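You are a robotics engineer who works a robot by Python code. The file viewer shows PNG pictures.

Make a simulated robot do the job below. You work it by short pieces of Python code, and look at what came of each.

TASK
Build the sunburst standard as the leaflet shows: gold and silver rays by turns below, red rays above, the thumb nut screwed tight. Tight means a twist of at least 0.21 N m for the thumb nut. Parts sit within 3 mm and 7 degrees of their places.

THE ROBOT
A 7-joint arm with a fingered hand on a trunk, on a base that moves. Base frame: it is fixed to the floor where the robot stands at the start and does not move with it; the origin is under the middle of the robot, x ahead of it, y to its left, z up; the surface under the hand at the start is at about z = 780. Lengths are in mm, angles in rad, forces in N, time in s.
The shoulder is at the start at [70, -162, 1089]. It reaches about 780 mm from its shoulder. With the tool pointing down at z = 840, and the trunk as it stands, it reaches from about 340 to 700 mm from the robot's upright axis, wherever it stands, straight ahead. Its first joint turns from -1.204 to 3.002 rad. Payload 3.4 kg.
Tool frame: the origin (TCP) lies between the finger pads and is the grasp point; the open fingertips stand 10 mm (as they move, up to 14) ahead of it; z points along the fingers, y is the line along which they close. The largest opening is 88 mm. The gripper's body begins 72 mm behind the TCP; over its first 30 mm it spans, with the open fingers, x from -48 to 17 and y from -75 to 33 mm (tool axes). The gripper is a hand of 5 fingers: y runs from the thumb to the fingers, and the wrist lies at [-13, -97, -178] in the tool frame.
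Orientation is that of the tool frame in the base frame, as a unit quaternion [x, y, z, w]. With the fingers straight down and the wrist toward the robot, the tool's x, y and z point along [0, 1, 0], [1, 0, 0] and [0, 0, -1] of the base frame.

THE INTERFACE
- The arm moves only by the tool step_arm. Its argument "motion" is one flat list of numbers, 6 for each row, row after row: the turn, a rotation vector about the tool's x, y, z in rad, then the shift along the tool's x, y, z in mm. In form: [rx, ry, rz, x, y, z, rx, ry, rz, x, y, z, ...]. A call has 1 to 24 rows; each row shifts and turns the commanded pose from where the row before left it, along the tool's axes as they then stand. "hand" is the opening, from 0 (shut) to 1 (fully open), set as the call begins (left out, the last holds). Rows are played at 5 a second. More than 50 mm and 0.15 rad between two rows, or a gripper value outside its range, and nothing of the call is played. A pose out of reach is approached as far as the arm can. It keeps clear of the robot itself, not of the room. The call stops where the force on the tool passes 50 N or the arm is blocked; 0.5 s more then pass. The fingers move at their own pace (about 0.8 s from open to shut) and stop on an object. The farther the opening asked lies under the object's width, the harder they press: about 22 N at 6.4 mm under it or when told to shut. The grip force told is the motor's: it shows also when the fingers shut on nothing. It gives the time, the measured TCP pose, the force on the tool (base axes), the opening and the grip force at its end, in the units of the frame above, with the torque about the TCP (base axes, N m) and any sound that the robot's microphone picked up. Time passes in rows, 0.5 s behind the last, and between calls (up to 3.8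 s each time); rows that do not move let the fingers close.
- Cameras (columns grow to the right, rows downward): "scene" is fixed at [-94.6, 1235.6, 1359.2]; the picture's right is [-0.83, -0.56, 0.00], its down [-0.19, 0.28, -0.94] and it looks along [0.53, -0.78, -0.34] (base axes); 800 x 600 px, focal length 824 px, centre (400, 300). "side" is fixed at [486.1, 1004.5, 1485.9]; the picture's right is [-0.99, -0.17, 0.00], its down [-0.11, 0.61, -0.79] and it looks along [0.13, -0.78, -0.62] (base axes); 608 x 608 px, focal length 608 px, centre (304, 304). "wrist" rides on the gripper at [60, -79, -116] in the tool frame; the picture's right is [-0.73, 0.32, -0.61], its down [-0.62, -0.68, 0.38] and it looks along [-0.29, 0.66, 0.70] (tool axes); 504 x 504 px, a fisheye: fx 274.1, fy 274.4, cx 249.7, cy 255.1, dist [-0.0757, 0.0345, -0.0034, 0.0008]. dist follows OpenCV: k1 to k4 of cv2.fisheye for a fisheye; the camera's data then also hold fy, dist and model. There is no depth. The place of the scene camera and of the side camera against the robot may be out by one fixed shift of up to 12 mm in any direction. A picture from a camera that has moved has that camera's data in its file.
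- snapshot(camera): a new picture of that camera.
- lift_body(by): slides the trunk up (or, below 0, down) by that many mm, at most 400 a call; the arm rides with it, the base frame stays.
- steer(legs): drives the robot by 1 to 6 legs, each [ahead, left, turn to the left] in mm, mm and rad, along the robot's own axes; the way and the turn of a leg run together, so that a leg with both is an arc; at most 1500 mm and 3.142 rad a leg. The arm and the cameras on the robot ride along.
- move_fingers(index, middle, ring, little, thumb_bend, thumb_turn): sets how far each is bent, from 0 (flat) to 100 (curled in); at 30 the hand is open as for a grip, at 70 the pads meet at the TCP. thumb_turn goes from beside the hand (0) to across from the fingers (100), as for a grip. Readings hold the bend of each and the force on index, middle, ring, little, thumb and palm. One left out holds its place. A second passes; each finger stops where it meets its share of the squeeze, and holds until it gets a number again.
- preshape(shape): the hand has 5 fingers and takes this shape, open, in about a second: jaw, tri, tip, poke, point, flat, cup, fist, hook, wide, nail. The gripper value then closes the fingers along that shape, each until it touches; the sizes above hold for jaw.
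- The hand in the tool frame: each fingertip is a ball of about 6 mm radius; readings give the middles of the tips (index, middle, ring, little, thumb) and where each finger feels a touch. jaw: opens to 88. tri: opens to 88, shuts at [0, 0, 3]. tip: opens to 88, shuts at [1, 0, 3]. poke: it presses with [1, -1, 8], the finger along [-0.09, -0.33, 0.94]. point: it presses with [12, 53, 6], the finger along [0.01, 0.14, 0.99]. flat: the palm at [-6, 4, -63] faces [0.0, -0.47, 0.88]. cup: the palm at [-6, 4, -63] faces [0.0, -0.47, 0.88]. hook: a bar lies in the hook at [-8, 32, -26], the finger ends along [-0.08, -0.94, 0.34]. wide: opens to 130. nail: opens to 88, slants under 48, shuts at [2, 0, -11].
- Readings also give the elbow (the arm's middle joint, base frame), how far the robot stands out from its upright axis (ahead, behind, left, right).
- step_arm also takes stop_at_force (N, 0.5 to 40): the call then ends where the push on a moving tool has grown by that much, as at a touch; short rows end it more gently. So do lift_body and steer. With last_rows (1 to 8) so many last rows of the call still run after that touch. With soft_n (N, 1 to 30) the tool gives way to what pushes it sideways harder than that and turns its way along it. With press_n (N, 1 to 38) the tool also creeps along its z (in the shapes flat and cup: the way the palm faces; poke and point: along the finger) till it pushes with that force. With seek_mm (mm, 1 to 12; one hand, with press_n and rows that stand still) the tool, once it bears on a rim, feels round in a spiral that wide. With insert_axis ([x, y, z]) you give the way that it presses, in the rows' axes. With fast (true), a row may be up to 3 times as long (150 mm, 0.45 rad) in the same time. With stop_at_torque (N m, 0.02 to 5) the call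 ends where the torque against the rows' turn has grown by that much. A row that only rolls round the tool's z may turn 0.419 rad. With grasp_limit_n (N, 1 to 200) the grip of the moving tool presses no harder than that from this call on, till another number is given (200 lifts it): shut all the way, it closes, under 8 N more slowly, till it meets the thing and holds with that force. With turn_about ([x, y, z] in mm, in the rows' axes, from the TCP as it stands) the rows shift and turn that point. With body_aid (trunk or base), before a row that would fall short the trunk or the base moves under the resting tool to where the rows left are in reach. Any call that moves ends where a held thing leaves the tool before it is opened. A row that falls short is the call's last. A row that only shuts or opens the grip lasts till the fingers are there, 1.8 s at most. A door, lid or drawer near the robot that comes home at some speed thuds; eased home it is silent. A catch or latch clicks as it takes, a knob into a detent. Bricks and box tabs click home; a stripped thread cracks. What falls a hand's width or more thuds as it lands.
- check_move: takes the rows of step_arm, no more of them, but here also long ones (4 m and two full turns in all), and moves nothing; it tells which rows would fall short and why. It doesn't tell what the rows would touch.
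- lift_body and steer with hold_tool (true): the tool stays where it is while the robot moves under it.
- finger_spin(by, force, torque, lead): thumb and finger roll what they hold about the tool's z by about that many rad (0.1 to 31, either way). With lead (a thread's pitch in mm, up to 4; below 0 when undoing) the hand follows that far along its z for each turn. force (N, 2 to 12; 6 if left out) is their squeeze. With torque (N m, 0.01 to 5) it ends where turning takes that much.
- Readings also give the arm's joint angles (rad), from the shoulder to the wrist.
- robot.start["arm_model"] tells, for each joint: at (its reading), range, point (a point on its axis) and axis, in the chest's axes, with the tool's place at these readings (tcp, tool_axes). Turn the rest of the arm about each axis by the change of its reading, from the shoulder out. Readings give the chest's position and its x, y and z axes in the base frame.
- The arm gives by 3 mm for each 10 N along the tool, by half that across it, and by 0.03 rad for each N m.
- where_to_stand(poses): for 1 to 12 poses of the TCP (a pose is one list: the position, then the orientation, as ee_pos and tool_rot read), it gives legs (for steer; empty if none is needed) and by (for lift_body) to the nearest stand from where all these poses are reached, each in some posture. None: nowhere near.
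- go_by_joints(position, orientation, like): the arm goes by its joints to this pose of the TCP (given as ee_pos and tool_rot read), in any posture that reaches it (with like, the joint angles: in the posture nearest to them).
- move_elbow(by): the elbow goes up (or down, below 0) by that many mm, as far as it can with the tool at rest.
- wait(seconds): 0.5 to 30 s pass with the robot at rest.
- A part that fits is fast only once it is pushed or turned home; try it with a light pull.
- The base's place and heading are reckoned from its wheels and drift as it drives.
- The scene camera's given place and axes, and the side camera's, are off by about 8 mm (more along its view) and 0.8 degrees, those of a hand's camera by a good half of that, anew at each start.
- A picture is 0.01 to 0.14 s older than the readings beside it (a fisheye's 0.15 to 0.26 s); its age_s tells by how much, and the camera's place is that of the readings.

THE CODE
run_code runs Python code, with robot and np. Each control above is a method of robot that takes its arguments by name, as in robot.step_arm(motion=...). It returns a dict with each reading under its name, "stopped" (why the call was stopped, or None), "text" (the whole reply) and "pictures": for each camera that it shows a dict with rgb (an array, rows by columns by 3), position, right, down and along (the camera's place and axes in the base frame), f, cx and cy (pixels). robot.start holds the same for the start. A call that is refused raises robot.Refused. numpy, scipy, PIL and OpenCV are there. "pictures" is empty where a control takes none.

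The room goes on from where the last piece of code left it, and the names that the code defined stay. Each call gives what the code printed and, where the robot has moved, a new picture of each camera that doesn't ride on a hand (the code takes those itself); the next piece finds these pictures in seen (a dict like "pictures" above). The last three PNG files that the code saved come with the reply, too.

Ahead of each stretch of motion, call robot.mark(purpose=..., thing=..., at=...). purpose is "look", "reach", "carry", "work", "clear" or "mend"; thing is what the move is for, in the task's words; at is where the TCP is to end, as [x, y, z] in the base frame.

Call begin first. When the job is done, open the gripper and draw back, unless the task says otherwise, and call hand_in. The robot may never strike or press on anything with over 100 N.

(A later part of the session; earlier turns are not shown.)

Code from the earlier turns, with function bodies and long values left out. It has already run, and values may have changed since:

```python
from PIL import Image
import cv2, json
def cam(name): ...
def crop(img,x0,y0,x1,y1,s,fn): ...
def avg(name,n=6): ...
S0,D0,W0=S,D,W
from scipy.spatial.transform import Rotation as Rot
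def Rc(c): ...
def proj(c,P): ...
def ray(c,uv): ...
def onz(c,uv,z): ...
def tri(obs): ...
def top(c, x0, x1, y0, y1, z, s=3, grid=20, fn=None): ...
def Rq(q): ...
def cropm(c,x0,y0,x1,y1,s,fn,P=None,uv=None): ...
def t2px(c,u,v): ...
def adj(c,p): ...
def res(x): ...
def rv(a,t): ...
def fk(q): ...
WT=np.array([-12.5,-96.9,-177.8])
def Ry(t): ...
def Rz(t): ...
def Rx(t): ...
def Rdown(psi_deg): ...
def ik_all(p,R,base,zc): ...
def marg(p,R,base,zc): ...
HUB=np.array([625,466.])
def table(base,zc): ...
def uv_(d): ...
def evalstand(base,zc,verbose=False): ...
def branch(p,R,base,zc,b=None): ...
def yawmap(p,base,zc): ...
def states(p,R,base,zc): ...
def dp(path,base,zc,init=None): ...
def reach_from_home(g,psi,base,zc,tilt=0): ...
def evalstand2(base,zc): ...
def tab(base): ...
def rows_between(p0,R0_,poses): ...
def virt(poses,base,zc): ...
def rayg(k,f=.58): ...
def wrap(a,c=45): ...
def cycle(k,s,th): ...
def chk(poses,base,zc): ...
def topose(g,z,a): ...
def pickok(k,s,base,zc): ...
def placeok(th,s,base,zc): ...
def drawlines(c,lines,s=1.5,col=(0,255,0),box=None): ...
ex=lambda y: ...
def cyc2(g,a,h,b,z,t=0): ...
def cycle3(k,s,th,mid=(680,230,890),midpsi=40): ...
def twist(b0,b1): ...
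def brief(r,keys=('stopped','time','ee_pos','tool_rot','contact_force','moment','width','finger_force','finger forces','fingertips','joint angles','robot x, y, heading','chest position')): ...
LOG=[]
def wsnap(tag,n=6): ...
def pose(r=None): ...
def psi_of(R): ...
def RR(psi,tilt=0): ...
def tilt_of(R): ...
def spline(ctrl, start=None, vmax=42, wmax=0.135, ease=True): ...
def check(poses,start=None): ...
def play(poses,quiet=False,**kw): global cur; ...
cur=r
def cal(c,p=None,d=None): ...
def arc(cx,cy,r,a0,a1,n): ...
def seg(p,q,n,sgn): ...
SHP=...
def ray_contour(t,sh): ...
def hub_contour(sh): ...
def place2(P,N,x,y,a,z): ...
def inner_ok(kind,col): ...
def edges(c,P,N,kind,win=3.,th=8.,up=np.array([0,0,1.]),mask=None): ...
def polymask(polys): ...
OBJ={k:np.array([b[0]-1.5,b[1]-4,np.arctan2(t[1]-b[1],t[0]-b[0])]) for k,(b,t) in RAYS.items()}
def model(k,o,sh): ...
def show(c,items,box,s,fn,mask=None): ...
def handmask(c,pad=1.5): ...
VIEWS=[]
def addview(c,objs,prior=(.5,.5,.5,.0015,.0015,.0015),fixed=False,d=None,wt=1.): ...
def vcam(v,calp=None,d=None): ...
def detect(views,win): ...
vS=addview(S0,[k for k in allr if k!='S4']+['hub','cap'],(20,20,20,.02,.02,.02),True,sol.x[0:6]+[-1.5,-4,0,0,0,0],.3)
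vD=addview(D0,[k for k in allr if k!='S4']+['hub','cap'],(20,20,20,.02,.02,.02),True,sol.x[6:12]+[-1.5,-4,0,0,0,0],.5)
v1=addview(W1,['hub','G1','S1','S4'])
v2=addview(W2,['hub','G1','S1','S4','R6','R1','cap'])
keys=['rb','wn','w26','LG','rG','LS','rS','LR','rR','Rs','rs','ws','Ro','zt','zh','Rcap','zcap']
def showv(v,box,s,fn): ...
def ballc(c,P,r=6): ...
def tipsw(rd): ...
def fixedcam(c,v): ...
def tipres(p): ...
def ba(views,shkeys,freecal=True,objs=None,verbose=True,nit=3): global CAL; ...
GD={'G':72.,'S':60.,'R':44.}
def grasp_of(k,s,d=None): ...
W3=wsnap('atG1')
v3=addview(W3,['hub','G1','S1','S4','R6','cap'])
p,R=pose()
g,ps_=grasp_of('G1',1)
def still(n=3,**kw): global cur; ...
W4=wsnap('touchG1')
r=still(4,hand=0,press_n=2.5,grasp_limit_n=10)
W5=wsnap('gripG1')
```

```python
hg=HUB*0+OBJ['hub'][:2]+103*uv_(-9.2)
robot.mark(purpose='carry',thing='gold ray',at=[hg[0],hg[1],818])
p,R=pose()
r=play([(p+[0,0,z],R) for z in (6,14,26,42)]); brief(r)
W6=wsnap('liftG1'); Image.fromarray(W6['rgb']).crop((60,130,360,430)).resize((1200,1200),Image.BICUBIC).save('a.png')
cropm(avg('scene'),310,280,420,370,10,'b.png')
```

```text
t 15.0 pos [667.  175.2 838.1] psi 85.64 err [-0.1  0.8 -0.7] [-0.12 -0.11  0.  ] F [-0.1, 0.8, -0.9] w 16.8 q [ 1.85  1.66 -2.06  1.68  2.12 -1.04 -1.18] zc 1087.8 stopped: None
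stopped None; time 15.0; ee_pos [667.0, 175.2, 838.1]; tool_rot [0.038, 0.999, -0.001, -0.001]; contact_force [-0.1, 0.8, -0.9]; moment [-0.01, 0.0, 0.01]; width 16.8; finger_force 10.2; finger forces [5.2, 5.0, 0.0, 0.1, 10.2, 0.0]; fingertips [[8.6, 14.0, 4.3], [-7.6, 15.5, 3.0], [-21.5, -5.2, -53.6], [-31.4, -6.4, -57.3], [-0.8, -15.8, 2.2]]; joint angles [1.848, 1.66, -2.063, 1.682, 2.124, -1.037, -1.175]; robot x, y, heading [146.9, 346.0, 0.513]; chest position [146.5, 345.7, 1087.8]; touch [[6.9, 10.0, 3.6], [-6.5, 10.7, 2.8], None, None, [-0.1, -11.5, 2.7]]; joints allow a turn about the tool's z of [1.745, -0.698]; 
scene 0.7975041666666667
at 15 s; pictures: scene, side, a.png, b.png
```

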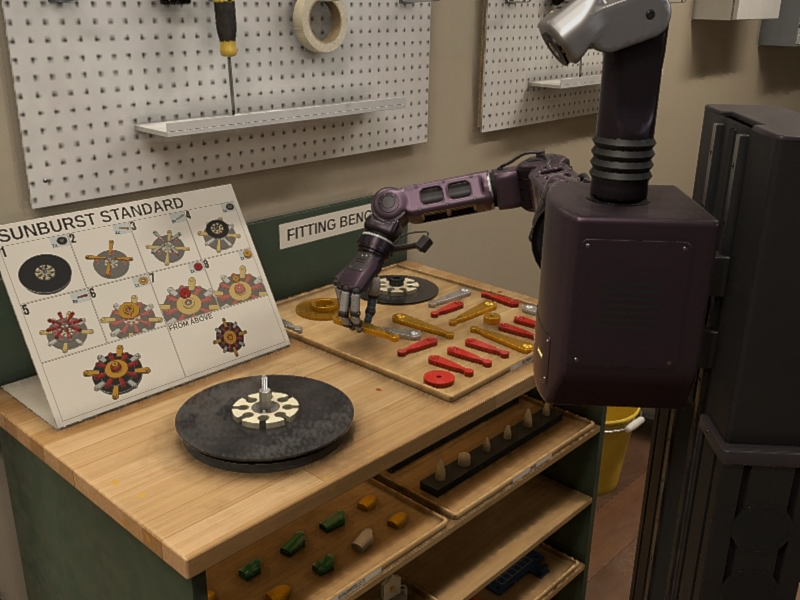

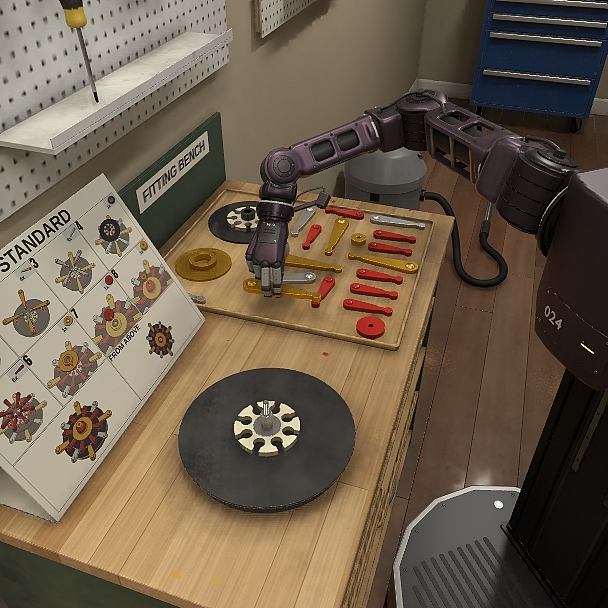

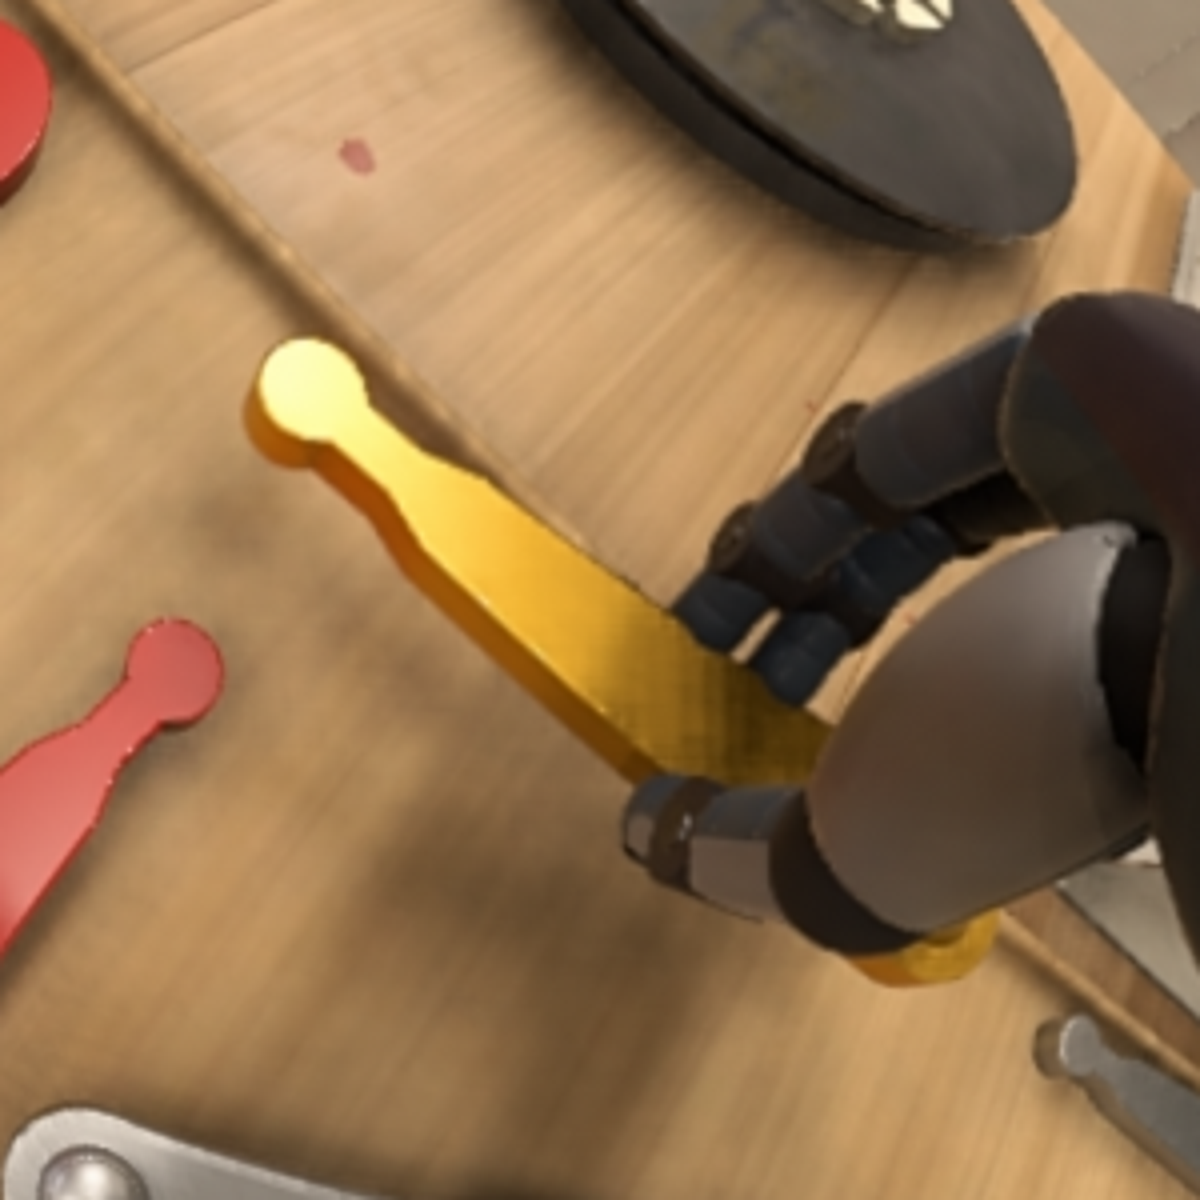

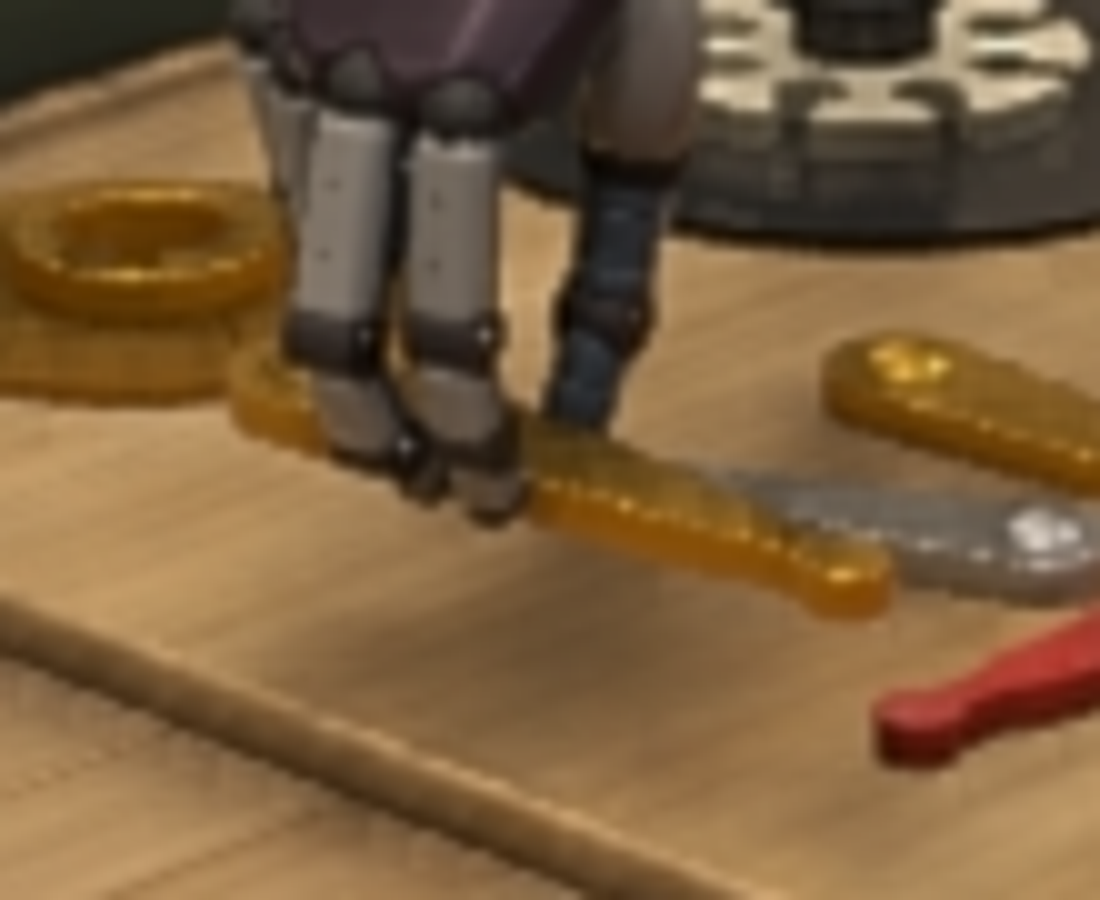

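```python
def T_of(p,R): T=np.eye(4); T[:3,:3]=R; T[:3,3]=p; return T
def Tmove(T,x): return T_of(T[:3,3]+T[:3,:3]@x[:3],T[:3,:3]@Rot.from_rotvec(x[3:]).as_matrix())
def capsmask(c,rd):
    p,R=pose(rd); tips=np.array(rd['fingertips']); H,Wd=c['rgb'].shape[:2]; m=np.zeros((H,Wd),np.uint8); cp=np.array(c['position'])
    L=[]
    for i in (0,1): t=tips[i]; L+=[(t+[0,2,0],t+[0,18,-22],8.5),(t+[0,18,-22],np.array([t[0],30,-62]),10),(np.array([t[0],30,-62]),np.array([t[0],-40,-140]),16)]
    for x in (-24,-40): L+=[(np.array([x,-5,-45.]),np.array([x,22,-28.]),10),(np.array([x,22,-28.]),np.array([x,25,-62.]),10),(np.array([x,25,-62.]),np.array([x+8,-40,-140.]),16)]
    t=tips[4]; L+=[(t+[0,-2,0],t+[0,-12,-25],9),(t+[0,-12,-25],np.array([0,-36,-80.]),13),(np.array([-10,-40,-100.]),WT,38),(np.array([60,-79,-116.]),np.array([66,-90,-130.]),22)]
    for a,b,r in L:
        A=p+R@a;B=p+R@b; u=proj(c,A);v=proj(c,B); rad=c['f']*r/((A-cp)@np.array(c['along']))
        cv2.line(m,tuple(int(round(x*8)) for x in u-.5),tuple(int(round(x*8)) for x in v-.5),1,max(1,int(round(2*rad))),shift=3)
    return m>0
def edges2(c,P,N,kind,win,up,mask,bottom=False,th=7.8):
    if not bottom: e,n,w=edges(c,P,N,kind,win,th,up,mask)
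    else:
        e,n,w=edges(c,P,N,'any',win,0.,up,mask); wall=((proj(c,P)-proj(c,P+th*up))*n).sum(1); w=w*(wall>3)*.5
    if c.get('model')!='fisheye' and mask is not None:
        ii=np.clip(proj(c,P).astype(int),0,[mask.shape[1]-1,mask.shape[0]-1]); w=w*~mask[ii[:,1],ii[:,0]]
    return e,n,w
def fit6(Pl,Nl,kind,T0,cams,prior,wins=(5,3,2,1.5),th=7.8,bottom=True,Tp=None,piv=None):
    # Pl,Nl: local top contour (z=0); cams: (camera,mask,weight); prior: sd of 6 offsets about the pivot
    piv=np.zeros(3) if piv is None else np.array(piv,float); Tp=T0 if Tp is None else Tp; T=T0.copy()
    def X(T,Q): return Q@T[:3,:3].T+T[:3,3]
    def dev(T): return np.r_[Tp[:3,:3].T@(X(T,piv)-X(Tp,piv)),Rot.from_matrix(Tp[:3,:3].T@T[:3,:3]).as_rotvec()]
    for win in wins:
        M=[]
        for c,mask,wt in cams:
            for b in ((False,True) if bottom else (False,)):
                Q=Pl-[0,0,th*b]; e,n,w=edges2(c,X(T,Q),Nl@T[:3,:3].T,kind,win if c.get('model') else max(1.2,win*.5),T[:3,2],mask,b,th); k=w>0
                M.append((c,Q[k],e[k],n[k],w[k],wt))
        def rs(T): return [((proj(c,X(T,Q))-e)*n).sum(1)*w for c,Q,e,n,w,wt in M]
        for it in range(4):
            r=np.concatenate(rs(T)); wts=np.concatenate([np.full(len(m[1]),m[5]) for m in M]); sc=np.array([1e-2]*3+[1e-4]*3)
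            J=np.array([(np.concatenate(rs(Tmove(T,np.eye(6)[j]*sc[j])))-r)/sc[j] for j in range(6)]).T
            d=dev(T)/prior; Jd=np.array([(dev(Tmove(T,np.eye(6)[j]*sc[j]))/prior-d)/sc[j] for j in range(6)]).T
            wt=wts/(1+(r/max(.4,win/4))**2)/0.6**2; H=J.T@(J*wt[:,None])+Jd.T@Jd
            T=Tmove(T,-np.linalg.solve(H,J.T@(r*wt)+Jd.T@d))
    info=[(len(r_),round(float(np.median(np.abs(r_))),2) if len(r_) else 0) for r_ in rs(T)]
    return T,np.sqrt(np.diag(np.linalg.inv(H))),info,M
def rayPN(t): P,N=ray_contour(t,SHP); return np.c_[P,np.zeros(len(P))],np.c_[N,np.zeros(len(P))]
def nominal_hand(t,s,d=None,tilt=0):
    # ray frame (origin ball top centre, x to wide end, z up) in the tool frame
    d=d or GD[t]; R=RR(0,tilt); a=np.radians(0+85*s-180); Rr=Rz(a)
    return np.linalg.inv(T_of(np.zeros(3),R))@T_of(np.array([0,0,-2.7])-d*Rr[:,0],Rr)
def desc(T): return 'pos %s yaw %.2f pitch(ball down+) %.2f roll %.2f'%(T[:3,3].round(2),np.degrees(np.arctan2(T[1,0],T[0,0])),np.degrees(np.arcsin(T[2,0])),np.degrees(np.arcsin(T[2,1])))
def toolT(c):
    # tool pose from the camera's given pose (finer digits than the quaternion)
    R=Rot.from_matrix(Rc(c).T).as_matrix()@RCT.T; return T_of(np.array(c['rd']['ee_pos'],float),R)
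RCT=Rot.from_matrix([Rq(c['rd']['tool_rot']).T@Rc(c).T for c in LOG+[W0]]).mean().as_matrix(); print(RCT.T)
print([ (toolT(c)[:3,:3].T@(c['position']-toolT(c)[:3,3])).round(1) for c in LOG])
def fixed_snap(n=3):
    out=[]
    for name,v in (('side',vD),('scene',vS)):
        cs=[cam(name) for i in range(n)]; c=dict(cs[-1]); c['rgb']=np.mean([x['rgb'].astype(float) for x in cs],0).round().astype(np.uint8); c['tag']=name; out.append(c)
    return out
v6=addview(W6,['hub','S1','S4','R6','cap'])
for win in (3,1.5): detect([v6],win); ba([v6],[],False,objs=[],verbose=win==1.5)
Dn,Sn=fixed_snap(); cD=fixedcam(Dn,vD); cS=fixedcam(Sn,vS)
TH0=nominal_hand('G',1,70); Tt=toolT(W6); Tt[:3,3]+=v6['d'][:3]
Pl,Nl=rayPN('G'); PR=np.array([3,1.5,.8,.06,.08,.08])
for cams in ([(vcam(v6),v6['mask'],1)],[(vcam(v6),v6['mask'],1),(cD,capsmask(cD,cur),.7),(cS,capsmask(cS,cur),.5)]):
    T,sd,info,M=fit6(Pl,Nl,'G',Tt@TH0,cams,PR,piv=[70,0,0]); print(desc(T),sd.round(3),info)
def showM(M,T,fn='a.png',size=620):
    ims=[]
    for c in {id(m[0]):m[0] for m in M}.values():
        it=[]
        for m in M:
            if m[0] is c: it+=[(proj(c,m[1]@T[:3,:3].T+T[:3,3]),(0,255,0)),(m[2],(0,0,255))]
        uv=np.vstack([a for a,b in it]+[proj(c,T[:3,3])[None]]); lo=uv.min(0);hi=uv.max(0); h=int(max(hi-lo)/2+(25 if c.get('model') else 18)); cx,cy=((lo+hi)/2).astype(int)
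        ims.append(show(c,it,np.array([cx-h,cy-h,cx+h,cy+h]),size/(2*h),None))
    I=Image.new('RGB',(size*len(ims),size))
    for i,im in enumerate(ims): I.paste(im,(i*size,0))
    I.save(fn)
showM(M,T); TH=np.linalg.inv(Tt)@T; print(TH.round(3),TH0.round(3))
```

```text
[[-0.72571548  0.32192912 -0.60802852]
 [-0.62327196 -0.68185468  0.38289197]
 [-0.29132301  0.65683775  0.69548189]]
[array([  59.6,  -77. , -116.1]), array([  58.6,  -78.7, -115.9]), array([  58.5,  -75.9, -116.3]), array([  57.3,  -76.3, -116.3]), array([  57.3,  -76.3, -116.3]), array([  59.8,  -77.1, -115.8])]
   liftG1 med 0.17 [ 0.8 -0.3 -3.2] [-1.7 -0.6 -1.9]
pos [596.22 181.93 833.64] yaw -5.71 pitch(ball down+) -0.45 roll -3.23 [0.216 0.74  1.049 0.014 0.011 0.007] [(58, 0.16), (26, 0.17)]
pos [596.06 182.4  832.9 ] yaw -6.43 pitch(ball down+) 0.79 roll -3.14 [0.124 0.121 0.16  0.012 0.003 0.003] [(57, 0.15), (27, 0.19), (70, 0.27), (28, 0.15), (62, 0.22), (35, 0.14)]
[[-0.999 -0.038  0.015 72.143]
 [-0.037  0.998  0.054  2.078]
 [-0.017  0.054 -0.998  2.162]
 [ 0.     0.     0.     1.   ]] [[-0.996 -0.087  0.    69.734]
 [-0.087  0.996  0.     6.101]
 [ 0.     0.    -1.     2.7  ]
 [ 0.     0.     0.     1.   ]]
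at 15 s; pictures: a.png
```

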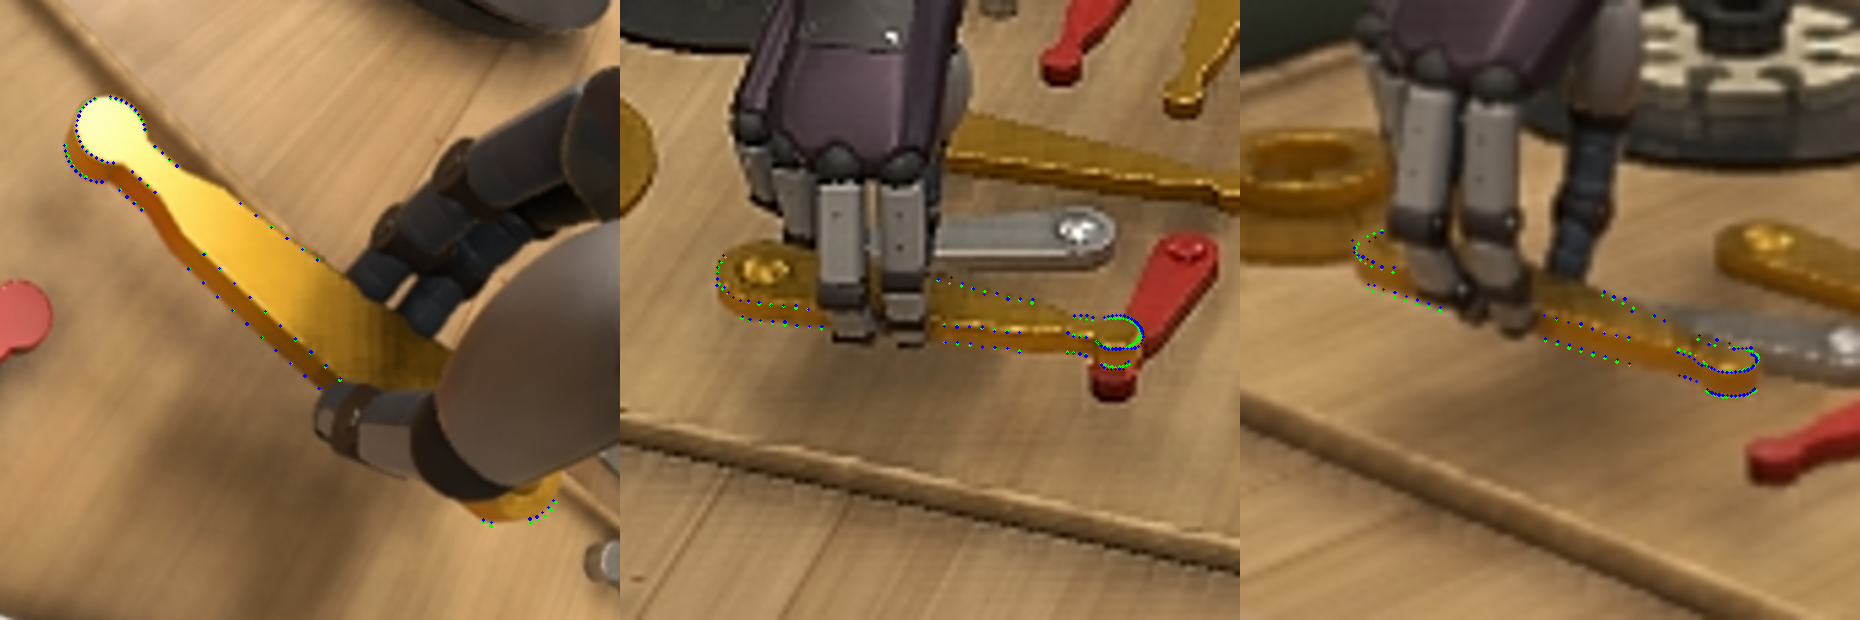

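```python
r=robot.snapshot(camera='wrist'); print(r.keys(), r['text']); c=r['pictures']['wrist']; print({k:v for k,v in c.items() if k!='rgb'}); print(W6['position'],W6['age_s'])
W7=wsnap('liftG1b'); print(np.abs(W7['rgb'].astype(int)-W6['rgb']).mean())
v7=addview(W7,['hub','S1','S4','R6','cap'])
for win in (3,1.5): detect([v7],win); ba([v7],[],False,objs=[],verbose=win==1.5)
showv(v7,(0,60,400,480),3,'a.png')
for c in LOG: print(c['tag'],c['position'],c['rd']['ee_pos'],c['age_s'])
```

```text
dict_keys(['stopped', 'text', 'taken', 'pictures']) taken
{'position': array([601.9, 102.9, 954.1]), 'right': array([0.7497, 0.2666, 0.6057]), 'down': array([ 0.5689, -0.7271, -0.3841]), 'along': array([ 0.3381,  0.6326, -0.6968]), 'f': 274.1, 'cx': 249.7, 'cy': 255.1, 'fy': 274.4, 'dist': array([-0.0757,  0.0345, -0.0034,  0.0008]), 'model': 'fisheye', 'age_s': 0.192}
[601.9 102.9 954.1] 0.192
7.274113966574284
   liftG1b med 0.18 [ 0.9 -0.3 -3.2] [-1.8 -0.2 -1.9]
stand [ 494.4  465.2 1167.5] [590.3, 451.5, 1051.0] 0.18
overG1 [596.5 106.9 967.1] [665.6, 176.6, 851.2] 0.185
atG1 [603.4 102.1 917.7] [666.9, 173.2, 801.0] 0.2
touchG1 [604.  103.1 913.1] [666.8, 174.8, 796.7] 0.18
gripG1 [604.4 102.7 913.2] [667.1, 174.4, 796.8] 0.203
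liftG1 [601.9 102.9 954.1] [667.0, 175.2, 838.1] 0.192
liftG1b [601.9 102.9 954.1] [667.0, 175.2, 838.1] 0.192
at 15 s; pictures: a.png
```

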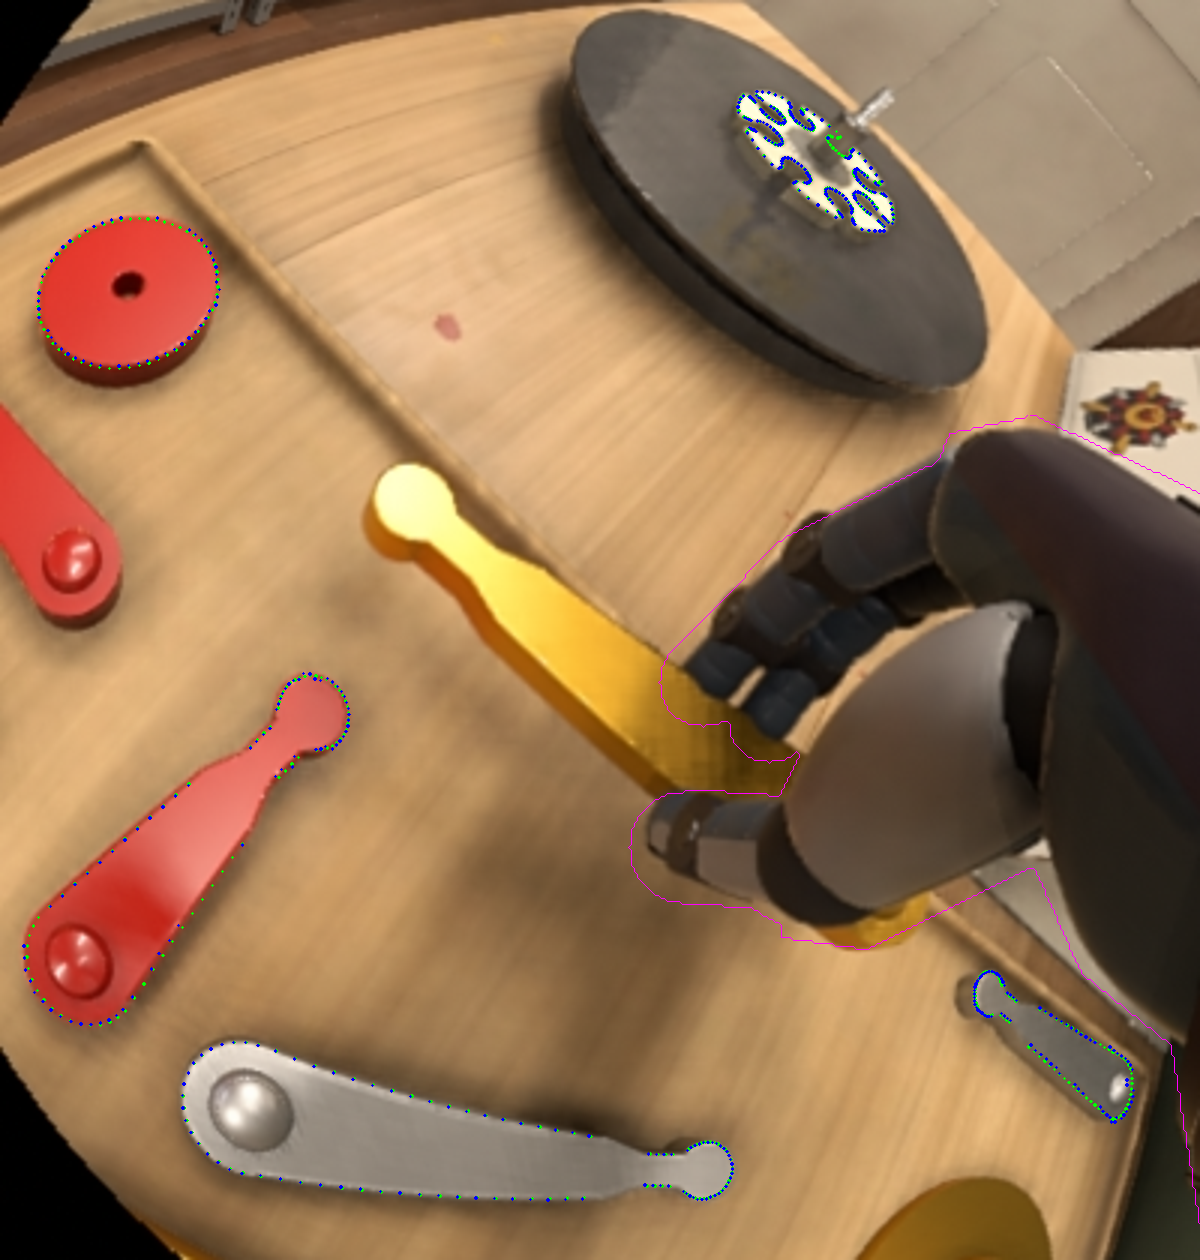

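```python
for c in LOG[:-1]:
    Rt=Rq(c['rd']['tool_rot']); print(c['tag'],(Rot.from_matrix(toolT(c)[:3,:3]@Rt.T).as_rotvec()*1e3).round(1),(Rt.T@(c['position']-c['rd']['ee_pos'])).round(1),c['rd']['robot x, y, heading'],c['rd']['chest position'])
PCT=np.array([58.8,-77.2,-116.1])
def retie(c):
    if 'pos_raw' not in c: c['pos_raw']=c['position']; c['R_raw']=Rc(c)
    Ra=Rq(c['rd']['tool_rot']); Rb=Rot.from_matrix(c['R_raw'].T).as_matrix()@RCT.T
    R=Rot.from_matrix([Ra,Rb]).mean().as_matrix(); c['T']=T_of(np.array(c['rd']['ee_pos'],float),R)
    c['position']=c['T'][:3,3]+R@PCT; c['right'],c['down'],c['along']=(R@RCT).T
    return c
_wsnap=wsnap
def wsnap(tag,n=6): return retie(_wsnap(tag,n))
for c in LOG+[W0]: retie(c)
def toolT(c): return c['T'].copy()
VIEWS.remove(v7); v6['prior']=np.array([.5,.5,4,.0015,.0015,.0015]); v2['prior'][2]=1; v3['prior'][2]=1
v4=addview(W4,['hub','S1','S4','R6','cap']); v5=addview(W5,['hub','S1','S4','R6','cap'])
for v in VIEWS[2:]:
    for win in (3,1.5): detect([v],win); ba([v],[],False,objs=[],verbose=False)
for i in range(2): detect(VIEWS,1.5); ba(VIEWS,keys,verbose=i==1)
print(OBJ['hub'])
```

```text
stand [-0.   2.9  2.3] [  59.2  -76.8 -116.4] [146.9, 346.0, 0.513] [147.3, 346.4, 1087.7]
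overG1 [-1.2  0.5 -1. ] [  58.6  -78.5 -116. ] [146.9, 346.0, 0.513] [146.6, 345.7, 1087.8]
atG1 [0.1 0.3 0.8] [  58.4  -76.  -116.3] [146.9, 346.0, 0.513] [146.7, 345.7, 1087.8]
touchG1 [ 0.4 -0.2 -1.3] [  57.4  -76.3 -116.3] [146.9, 346.0, 0.513] [146.3, 345.8, 1087.8]
gripG1 [ 0.5 -1.6 -1.3] [  57.5  -76.3 -116.2] [146.9, 346.0, 0.513] [146.6, 345.8, 1087.8]
liftG1 [1.4 0.8 0.5] [  59.6  -77.3 -115.7] [146.9, 346.0, 0.513] [146.5, 345.7, 1087.8]
Traceback (most recent call last):
  File "code31", line 15, in <module>
    VIEWS.remove(v7); v6['prior']=np.array([.5,.5,4,.0015,.0015,.0015]); v2['prior'][2]=1; v3['prior'][2]=1
    ~~~~~~~~~~~~^^^^
ValueError: The truth value of an array with more than one element is ambiguous. Use a.any() or a.all()
at 15 s; pictures: none, as the robot has not moved
```

```python
VIEWS[:]=[v for v in VIEWS if v is not v7]; v6['prior']=np.array([.5,.5,4,.0015,.0015,.0015]); v2['prior'][2]=1; v3['prior'][2]=1
v4=addview(W4,['hub','S1','S4','R6','cap']); v5=addview(W5,['hub','S1','S4','R6','cap'])
for v in VIEWS[2:]:
    for win in (3,1.5): detect([v],win); ba([v],[],False,objs=[],verbose=False)
for i in range(2): detect(VIEWS,1.5); ba(VIEWS,keys,verbose=i==1)
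print(OBJ['hub'])
for v in VIEWS[3:]: print(v['c']['tag'],'vs raw',(v['c']['position']+v['d'][:3]-v['c']['pos_raw']).round(1))
```

```text
CAL [ 2.54 -2.03  0.01] [ 2.9 -3.5 -1.9] sd [0.74 0.88 1.33] [2.1 1.7 2.4]
{'rb': 7.54, 'wn': 3.99, 'w26': 7.32, 'LG': 117.83, 'rG': 15.48, 'LS': 99.79, 'rS': 13.27, 'LR': 71.74, 'rR': 11.44, 'Rs': 30.93, 'rs': 7.68, 'ws': 4.44, 'Ro': 46.13, 'zt': 794.66, 'zh': 816.07, 'Rcap': 24.75, 'zcap': 794.61}
   D med 0.19 [ 8.7  5.2 -8.2] [  8.1   0.9 -25. ]
   start med 0.10 [-3.6  0.1  0.1] [ -0.3  -0.8 -13.9]
   stand med 0.13 [-0.1 -0.1  0. ] [-0.9  0.6  0.7]
   overG1 med 0.13 [-0.4 -0.1  0.1] [-0.6  1.4 -0.6]
   atG1 med 0.14 [ 0.3 -0.3  1. ] [ 1.2 -0.4 -0.1]
   liftG1 med 0.12 [ 0.  -0.7 -3.6] [ 1.   0.2 -1.1]
   touchG1 med 0.14 [ 0.   0.6 -0.1] [-0.5 -0.   0.5]
   gripG1 med 0.12 [ 0.1  0.5 -0.2] [-0.9 -0.4  0.6]
[627.55224002 464.84523688  -0.1617186 ]
stand vs raw [-0.1 -0.8 -0.1]
overG1 vs raw [-0.4  1.3  0.2]
atG1 vs raw [-0.2 -1.5  0.8]
liftG1 vs raw [ 0.9 -0.7 -3.2]
touchG1 vs raw [-1.5 -0.2 -0.3]
gripG1 vs raw [-1.4 -0.3 -0.3]
at 15 s; pictures: none, as the robot has not moved
```

```python
def path_to(Te,via=(),start=None,psi=None,hold=1,**kw):
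    pe=Te[:3,3]; Re=Te[:3,:3]; a=wrap(psi_of(Re)) if psi is None else wrap(psi_of(Re),psi); t=tilt_of(Re)
    dR=Rot.from_matrix(RR(a,t).T@Re).as_rotvec()
    ctrl=[tuple(v) for v in via]+[(*pe,a,t)]
    P=spline(ctrl,start,**kw); n=len(P)
    P=[(p,R@Rot.from_rotvec(dR*(i+1)/n).as_matrix()) for i,(p,R) in enumerate(P)]
    return P+[P[-1]]*hold
def socket_T(th,dz,hub='hub',zk='zh'):
    x,y,a=OBJ[hub]; k=np.round((np.radians(th)-a)/(np.pi/4)); a=a+k*np.pi/4
    return T_of([x+SHP['Rs']*np.cos(a),y+SHP['Rs']*np.sin(a),SHP[zk]+dz],Rz(a))
Tt=toolT(W6); Tt[:3,3]+=v6['d'][:3]
T,sd,info,M=fit6(Pl,Nl,'G',Tt@TH0,[(vcam(v6),v6['mask'],1)],PR,piv=[70,0,0]); TH=np.linalg.inv(Tt)@T; print(desc(T),TH.round(3))
Te=socket_T(-9,8+6)@np.linalg.inv(TH); print(Te.round(3))
a=psi_of(Te[:3,:3]); pe=Te[:3,3]
P=path_to(Te,[(690,240,868,a),(pe[0]+3,pe[1]-15,868,a)],hold=2); print(len(P),check(P))
robot.mark(purpose='carry',thing='gold ray',at=[float(pe[0]),float(pe[1]),818.])
r=play(P)
Wh=wsnap('hoverG1'); Image.fromarray(Wh['rgb']).crop((0,60,400,460)).resize((1200,1200),Image.BICUBIC).save('a.png')
```

```text
pos [596.42 181.65 833.52] yaw -5.66 pitch(ball down+) -0.59 roll -3.24 [[-1.    -0.023 -0.009 70.932]
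 [-0.023  0.998  0.055  1.737]
 [ 0.008  0.055 -0.998  1.166]
 [ 0.     0.     0.     1.   ]]
[[ -0.99    0.138   0.017 728.063]
 [  0.139   0.989   0.053 448.248]
 [ -0.009   0.055  -0.998 831.801]
 [  0.      0.      0.      1.   ]]
11 
t 17.9 pos [729.6 448.9 831. ] psi 82.11 err [ 1.5  0.7 -0.8] [ 0.09 -0.29  0.03] F [-0.1, 0.5, 0.1] w 15.9 q [ 1.67  0.92 -2.03  1.5   2.09 -0.57 -0.66] zc 1089.5 stopped: None
at 18 s; pictures: scene, side, a.png
```

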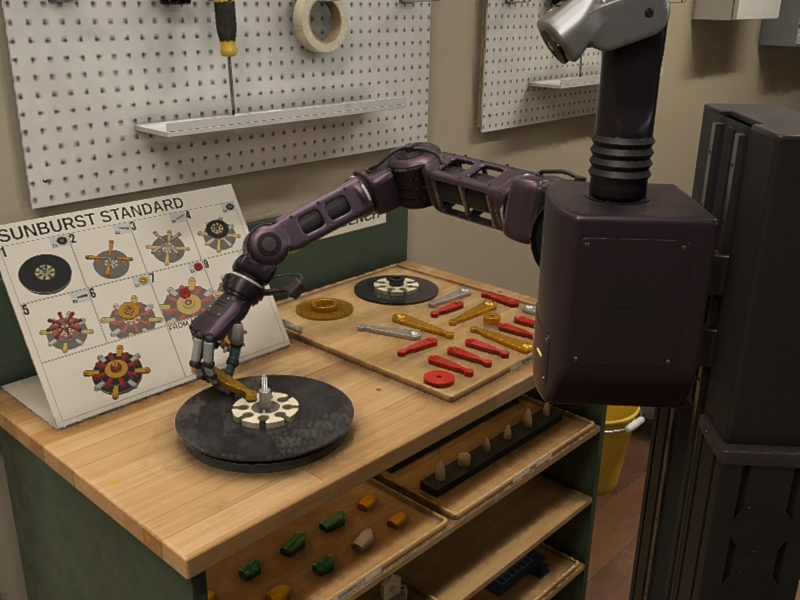

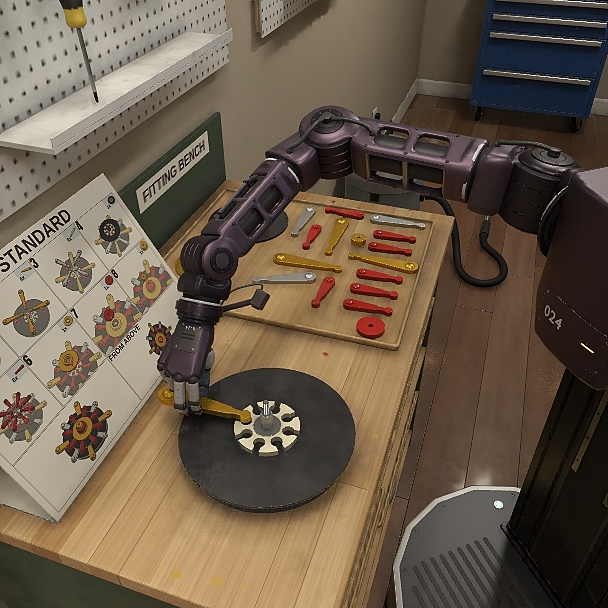

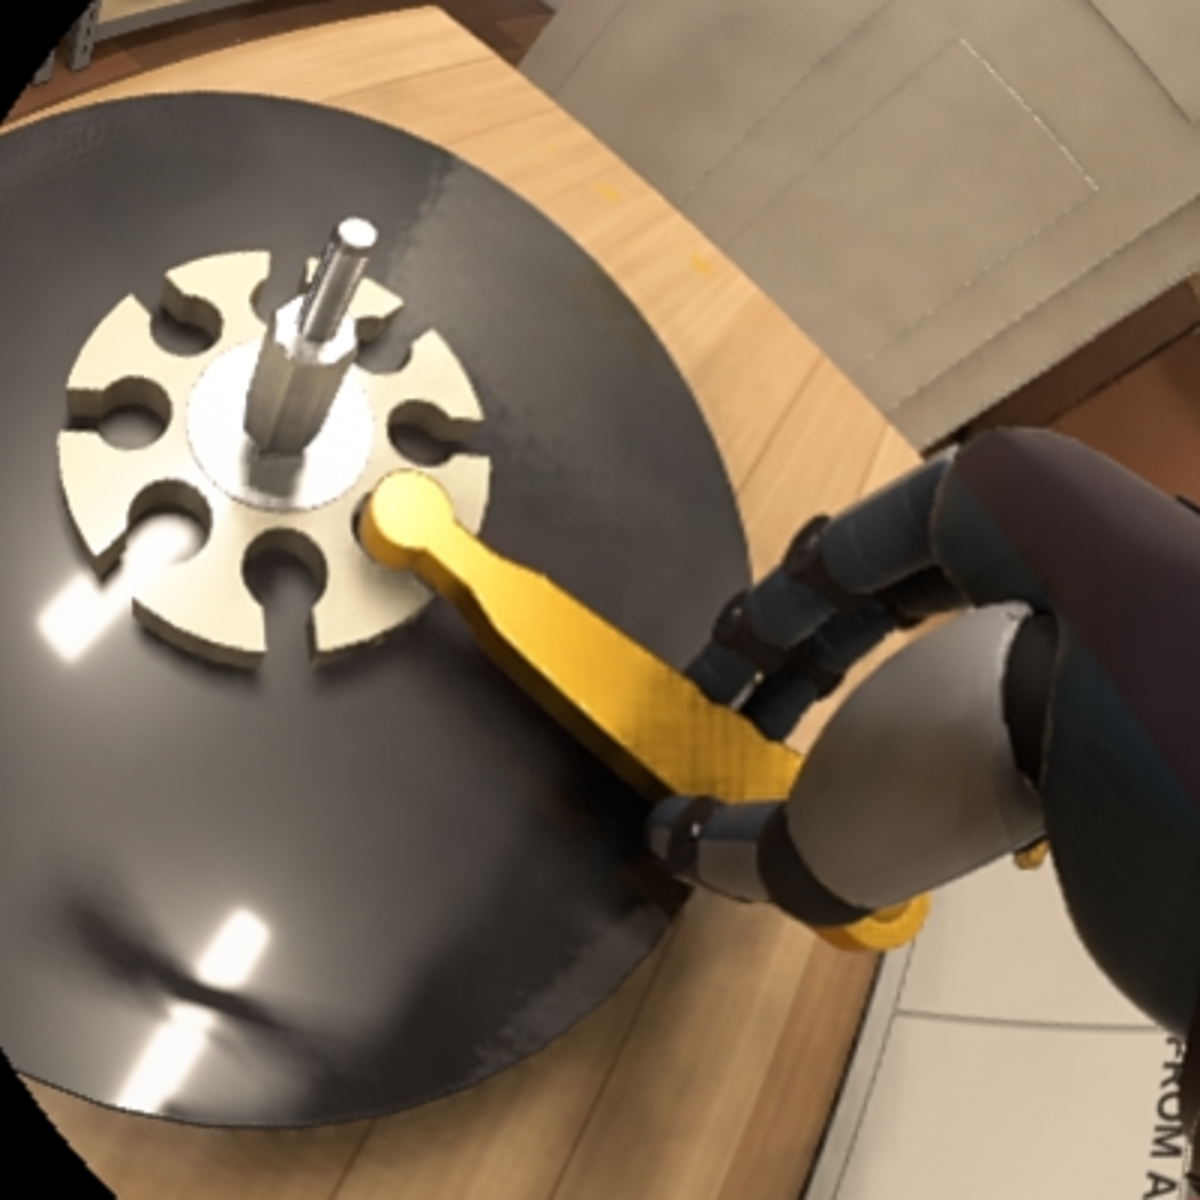

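```python
print(cur['fingertips'],cur.get('touch'),cur['finger forces'])
_model=model
def model(k,o,sh):
    if k=='base': return (*place2(*arc(0,0,sh['Rb'],0,357,120),*o,sh['zb']),'K')
    return _model(k,o,sh)
def raymask(c,T,t,grow=4):
    P,N=ray_contour(t,SHP); P=np.c_[P,np.zeros(len(P))]; m=np.zeros(c['rgb'].shape[:2],np.uint8)
    for sel in (P[:,0]<7,(P[:,0]>5)&(P[:,0]<31),P[:,0]>29):
        Q=np.vstack([P[sel],P[sel]-[0,0,8]]); cv2.fillConvexPoly(m,cv2.convexHull(proj(c,Q@T[:3,:3].T+T[:3,3]).astype(np.int32)),1)
    return cv2.dilate(m,np.ones((2*grow+1,2*grow+1),np.uint8))>0
def postmask(c,grow=2):
    m=np.zeros(c['rgb'].shape[:2],np.uint8); x,y,_=OBJ['hub']; a=np.linspace(0,6.3,16)
    for r,z0,z1 in ((9,816,845),(4.5,845,868)):
        Q=np.vstack([np.c_[x+r*np.cos(a),y+r*np.sin(a),0*a+z] for z in (z0,z1)]); cv2.fillConvexPoly(m,cv2.convexHull(proj(c,Q).astype(np.int32)),1)
    return cv2.dilate(m,np.ones((2*grow+1,2*grow+1),np.uint8))>0
OBJ['base']=OBJ['hub'].copy(); SHP['zb']=808.; SHP['Rb']=121.
vh=addview(Wh,['hub','base']); hm=vh['mask'].copy(); vh['mask']=hm|raymask(cal(Wh),toolT(Wh)@TH,'G',5)|postmask(cal(Wh))
for v in (vS,vD,v1,v2,v3,v4,v5,v6): v['objs']+=['base']
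vh['objs']=['hub']
for win in (5,3,1.5): detect([vh],win); ba([vh],[],False,objs=[],verbose=False)
vh['objs']=['hub','base']
for win in (4,2): detect(VIEWS,win); ba(VIEWS,['Rb','zb'],False,objs=['base'],verbose=False,nit=2); print(OBJ['base'],SHP['Rb'],SHP['zb'])
keys2=keys+['Rb','zb']
for i in range(2): detect(VIEWS,1.5); ba(VIEWS,keys2,verbose=i==1,nit=2)
print(OBJ['hub'],OBJ['base'])
showv(vh,(0,60,400,460),3,'b.png')
Dn,Sn=fixed_snap(); cD=fixedcam(Dn,vD); cS=fixedcam(Sn,vS)
Tt=toolT(Wh); Tt[:3,3]+=vh['d'][:3]; Pl,Nl=rayPN('G'); PR=np.array([3,1.5,1.5,.08,.08,.08])
for cams in ([(vcam(vh),hm,1)],[(cD,capsmask(cD,cur),.7),(cS,capsmask(cS,cur),.5)],[(vcam(vh),hm,1),(cD,capsmask(cD,cur),.7),(cS,capsmask(cS,cur),.5)]):
    T,sd,info,M=fit6(Pl,Nl,'G',Tt@TH,cams,PR,piv=[70,0,0]); print(desc(T),sd.round(3),info)
print('socket',desc(socket_T(-9,0))); showM(M,T)
```

```text
[[6.7, 12.6, 3.5], [-6.9, 14.0, 2.8], [-21.4, -4.7, -55.8], [-30.3, -4.7, -59.2], [0.2, -17.5, 3.1]] [[6.6, 10.3, 3.8], [-6.7, 9.5, 2.4], None, None, [-1.3, -12.4, 3.0]] [5.4, 4.4, 0.0, 0.1, 9.6, 0.1]
[627.44993556 465.13732941  -0.17799007] 122.82312437334676 807.3152351472762
[627.46787247 465.07860673  -0.2576723 ] 122.85285616154492 807.3313554021458
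CAL [ 2.   -1.91 -2.43] [ 4.6 -2.8 -2.8] sd [0.67 0.7  1.07] [1.3 1.1 1.5]
{'rb': 7.57, 'wn': 3.97, 'w26': 7.36, 'LG': 118.37, 'rG': 15.54, 'LS': 100.27, 'rS': 13.31, 'LR': 72.04, 'rR': 11.49, 'Rs': 31.06, 'rs': 7.92, 'ws': 4.57, 'Ro': 46.17, 'zt': 795.17, 'zh': 817.2, 'Rcap': 24.87, 'zcap': 795.24, 'Rb': 123.54, 'zb': 808.44}
   start med 0.10 [-4.  -3.   0.2] [  0.1  -0.9 -14.8]
   stand med 0.14 [-0.1  0.2  0.1] [-1.8  0.7  0.7]
   overG1 med 0.15 [-0.4 -0.2  0. ] [-0.3  1.1 -0.7]
   atG1 med 0.15 [ 0.4 -0.2  0.8] [ 1.5 -0.1  0. ]
   liftG1 med 0.13 [-0.  -0.6 -3.7] [ 1.2  0.1 -1.2]
   touchG1 med 0.15 [ 0.1  0.8 -0.4] [-0.3  0.2  0.6]
   gripG1 med 0.14 [ 0.2  0.6 -0.5] [-0.7 -0.2  0.7]
   hoverG1 med 0.26 [-0.2 -0.6  0.5] [-0.8  0.2  0.1]
[626.07891135 465.07663309  -0.15978879] [625.99882082 465.16823632  -0.28515997]
pos [658.18 458.24 827.74] yaw -9.33 pitch(ball down+) 2.07 roll 1.40 [0.264 0.776 1.171 0.015 0.012 0.008] [(61, 0.12), (25, 0.27)]
pos [657.62 458.84 827.9 ] yaw -9.16 pitch(ball down+) 2.25 roll -0.70 [0.526 0.608 0.661 0.025 0.015 0.013] [(61, 0.14), (25, 0.21), (52, 0.24), (28, 0.06)]
pos [658.11 458.45 827.47] yaw -9.43 pitch(ball down+) 2.15 roll 1.00 [0.126 0.102 0.142 0.011 0.003 0.002] [(61, 0.15), (25, 0.3), (59, 0.17), (26, 0.26), (53, 0.3), (29, 0.06)]
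socket pos [656.74 460.13 817.2 ] yaw -9.16 pitch(ball down+) 0.00 roll 0.00
at 18 s; pictures: b.png, a.png
```

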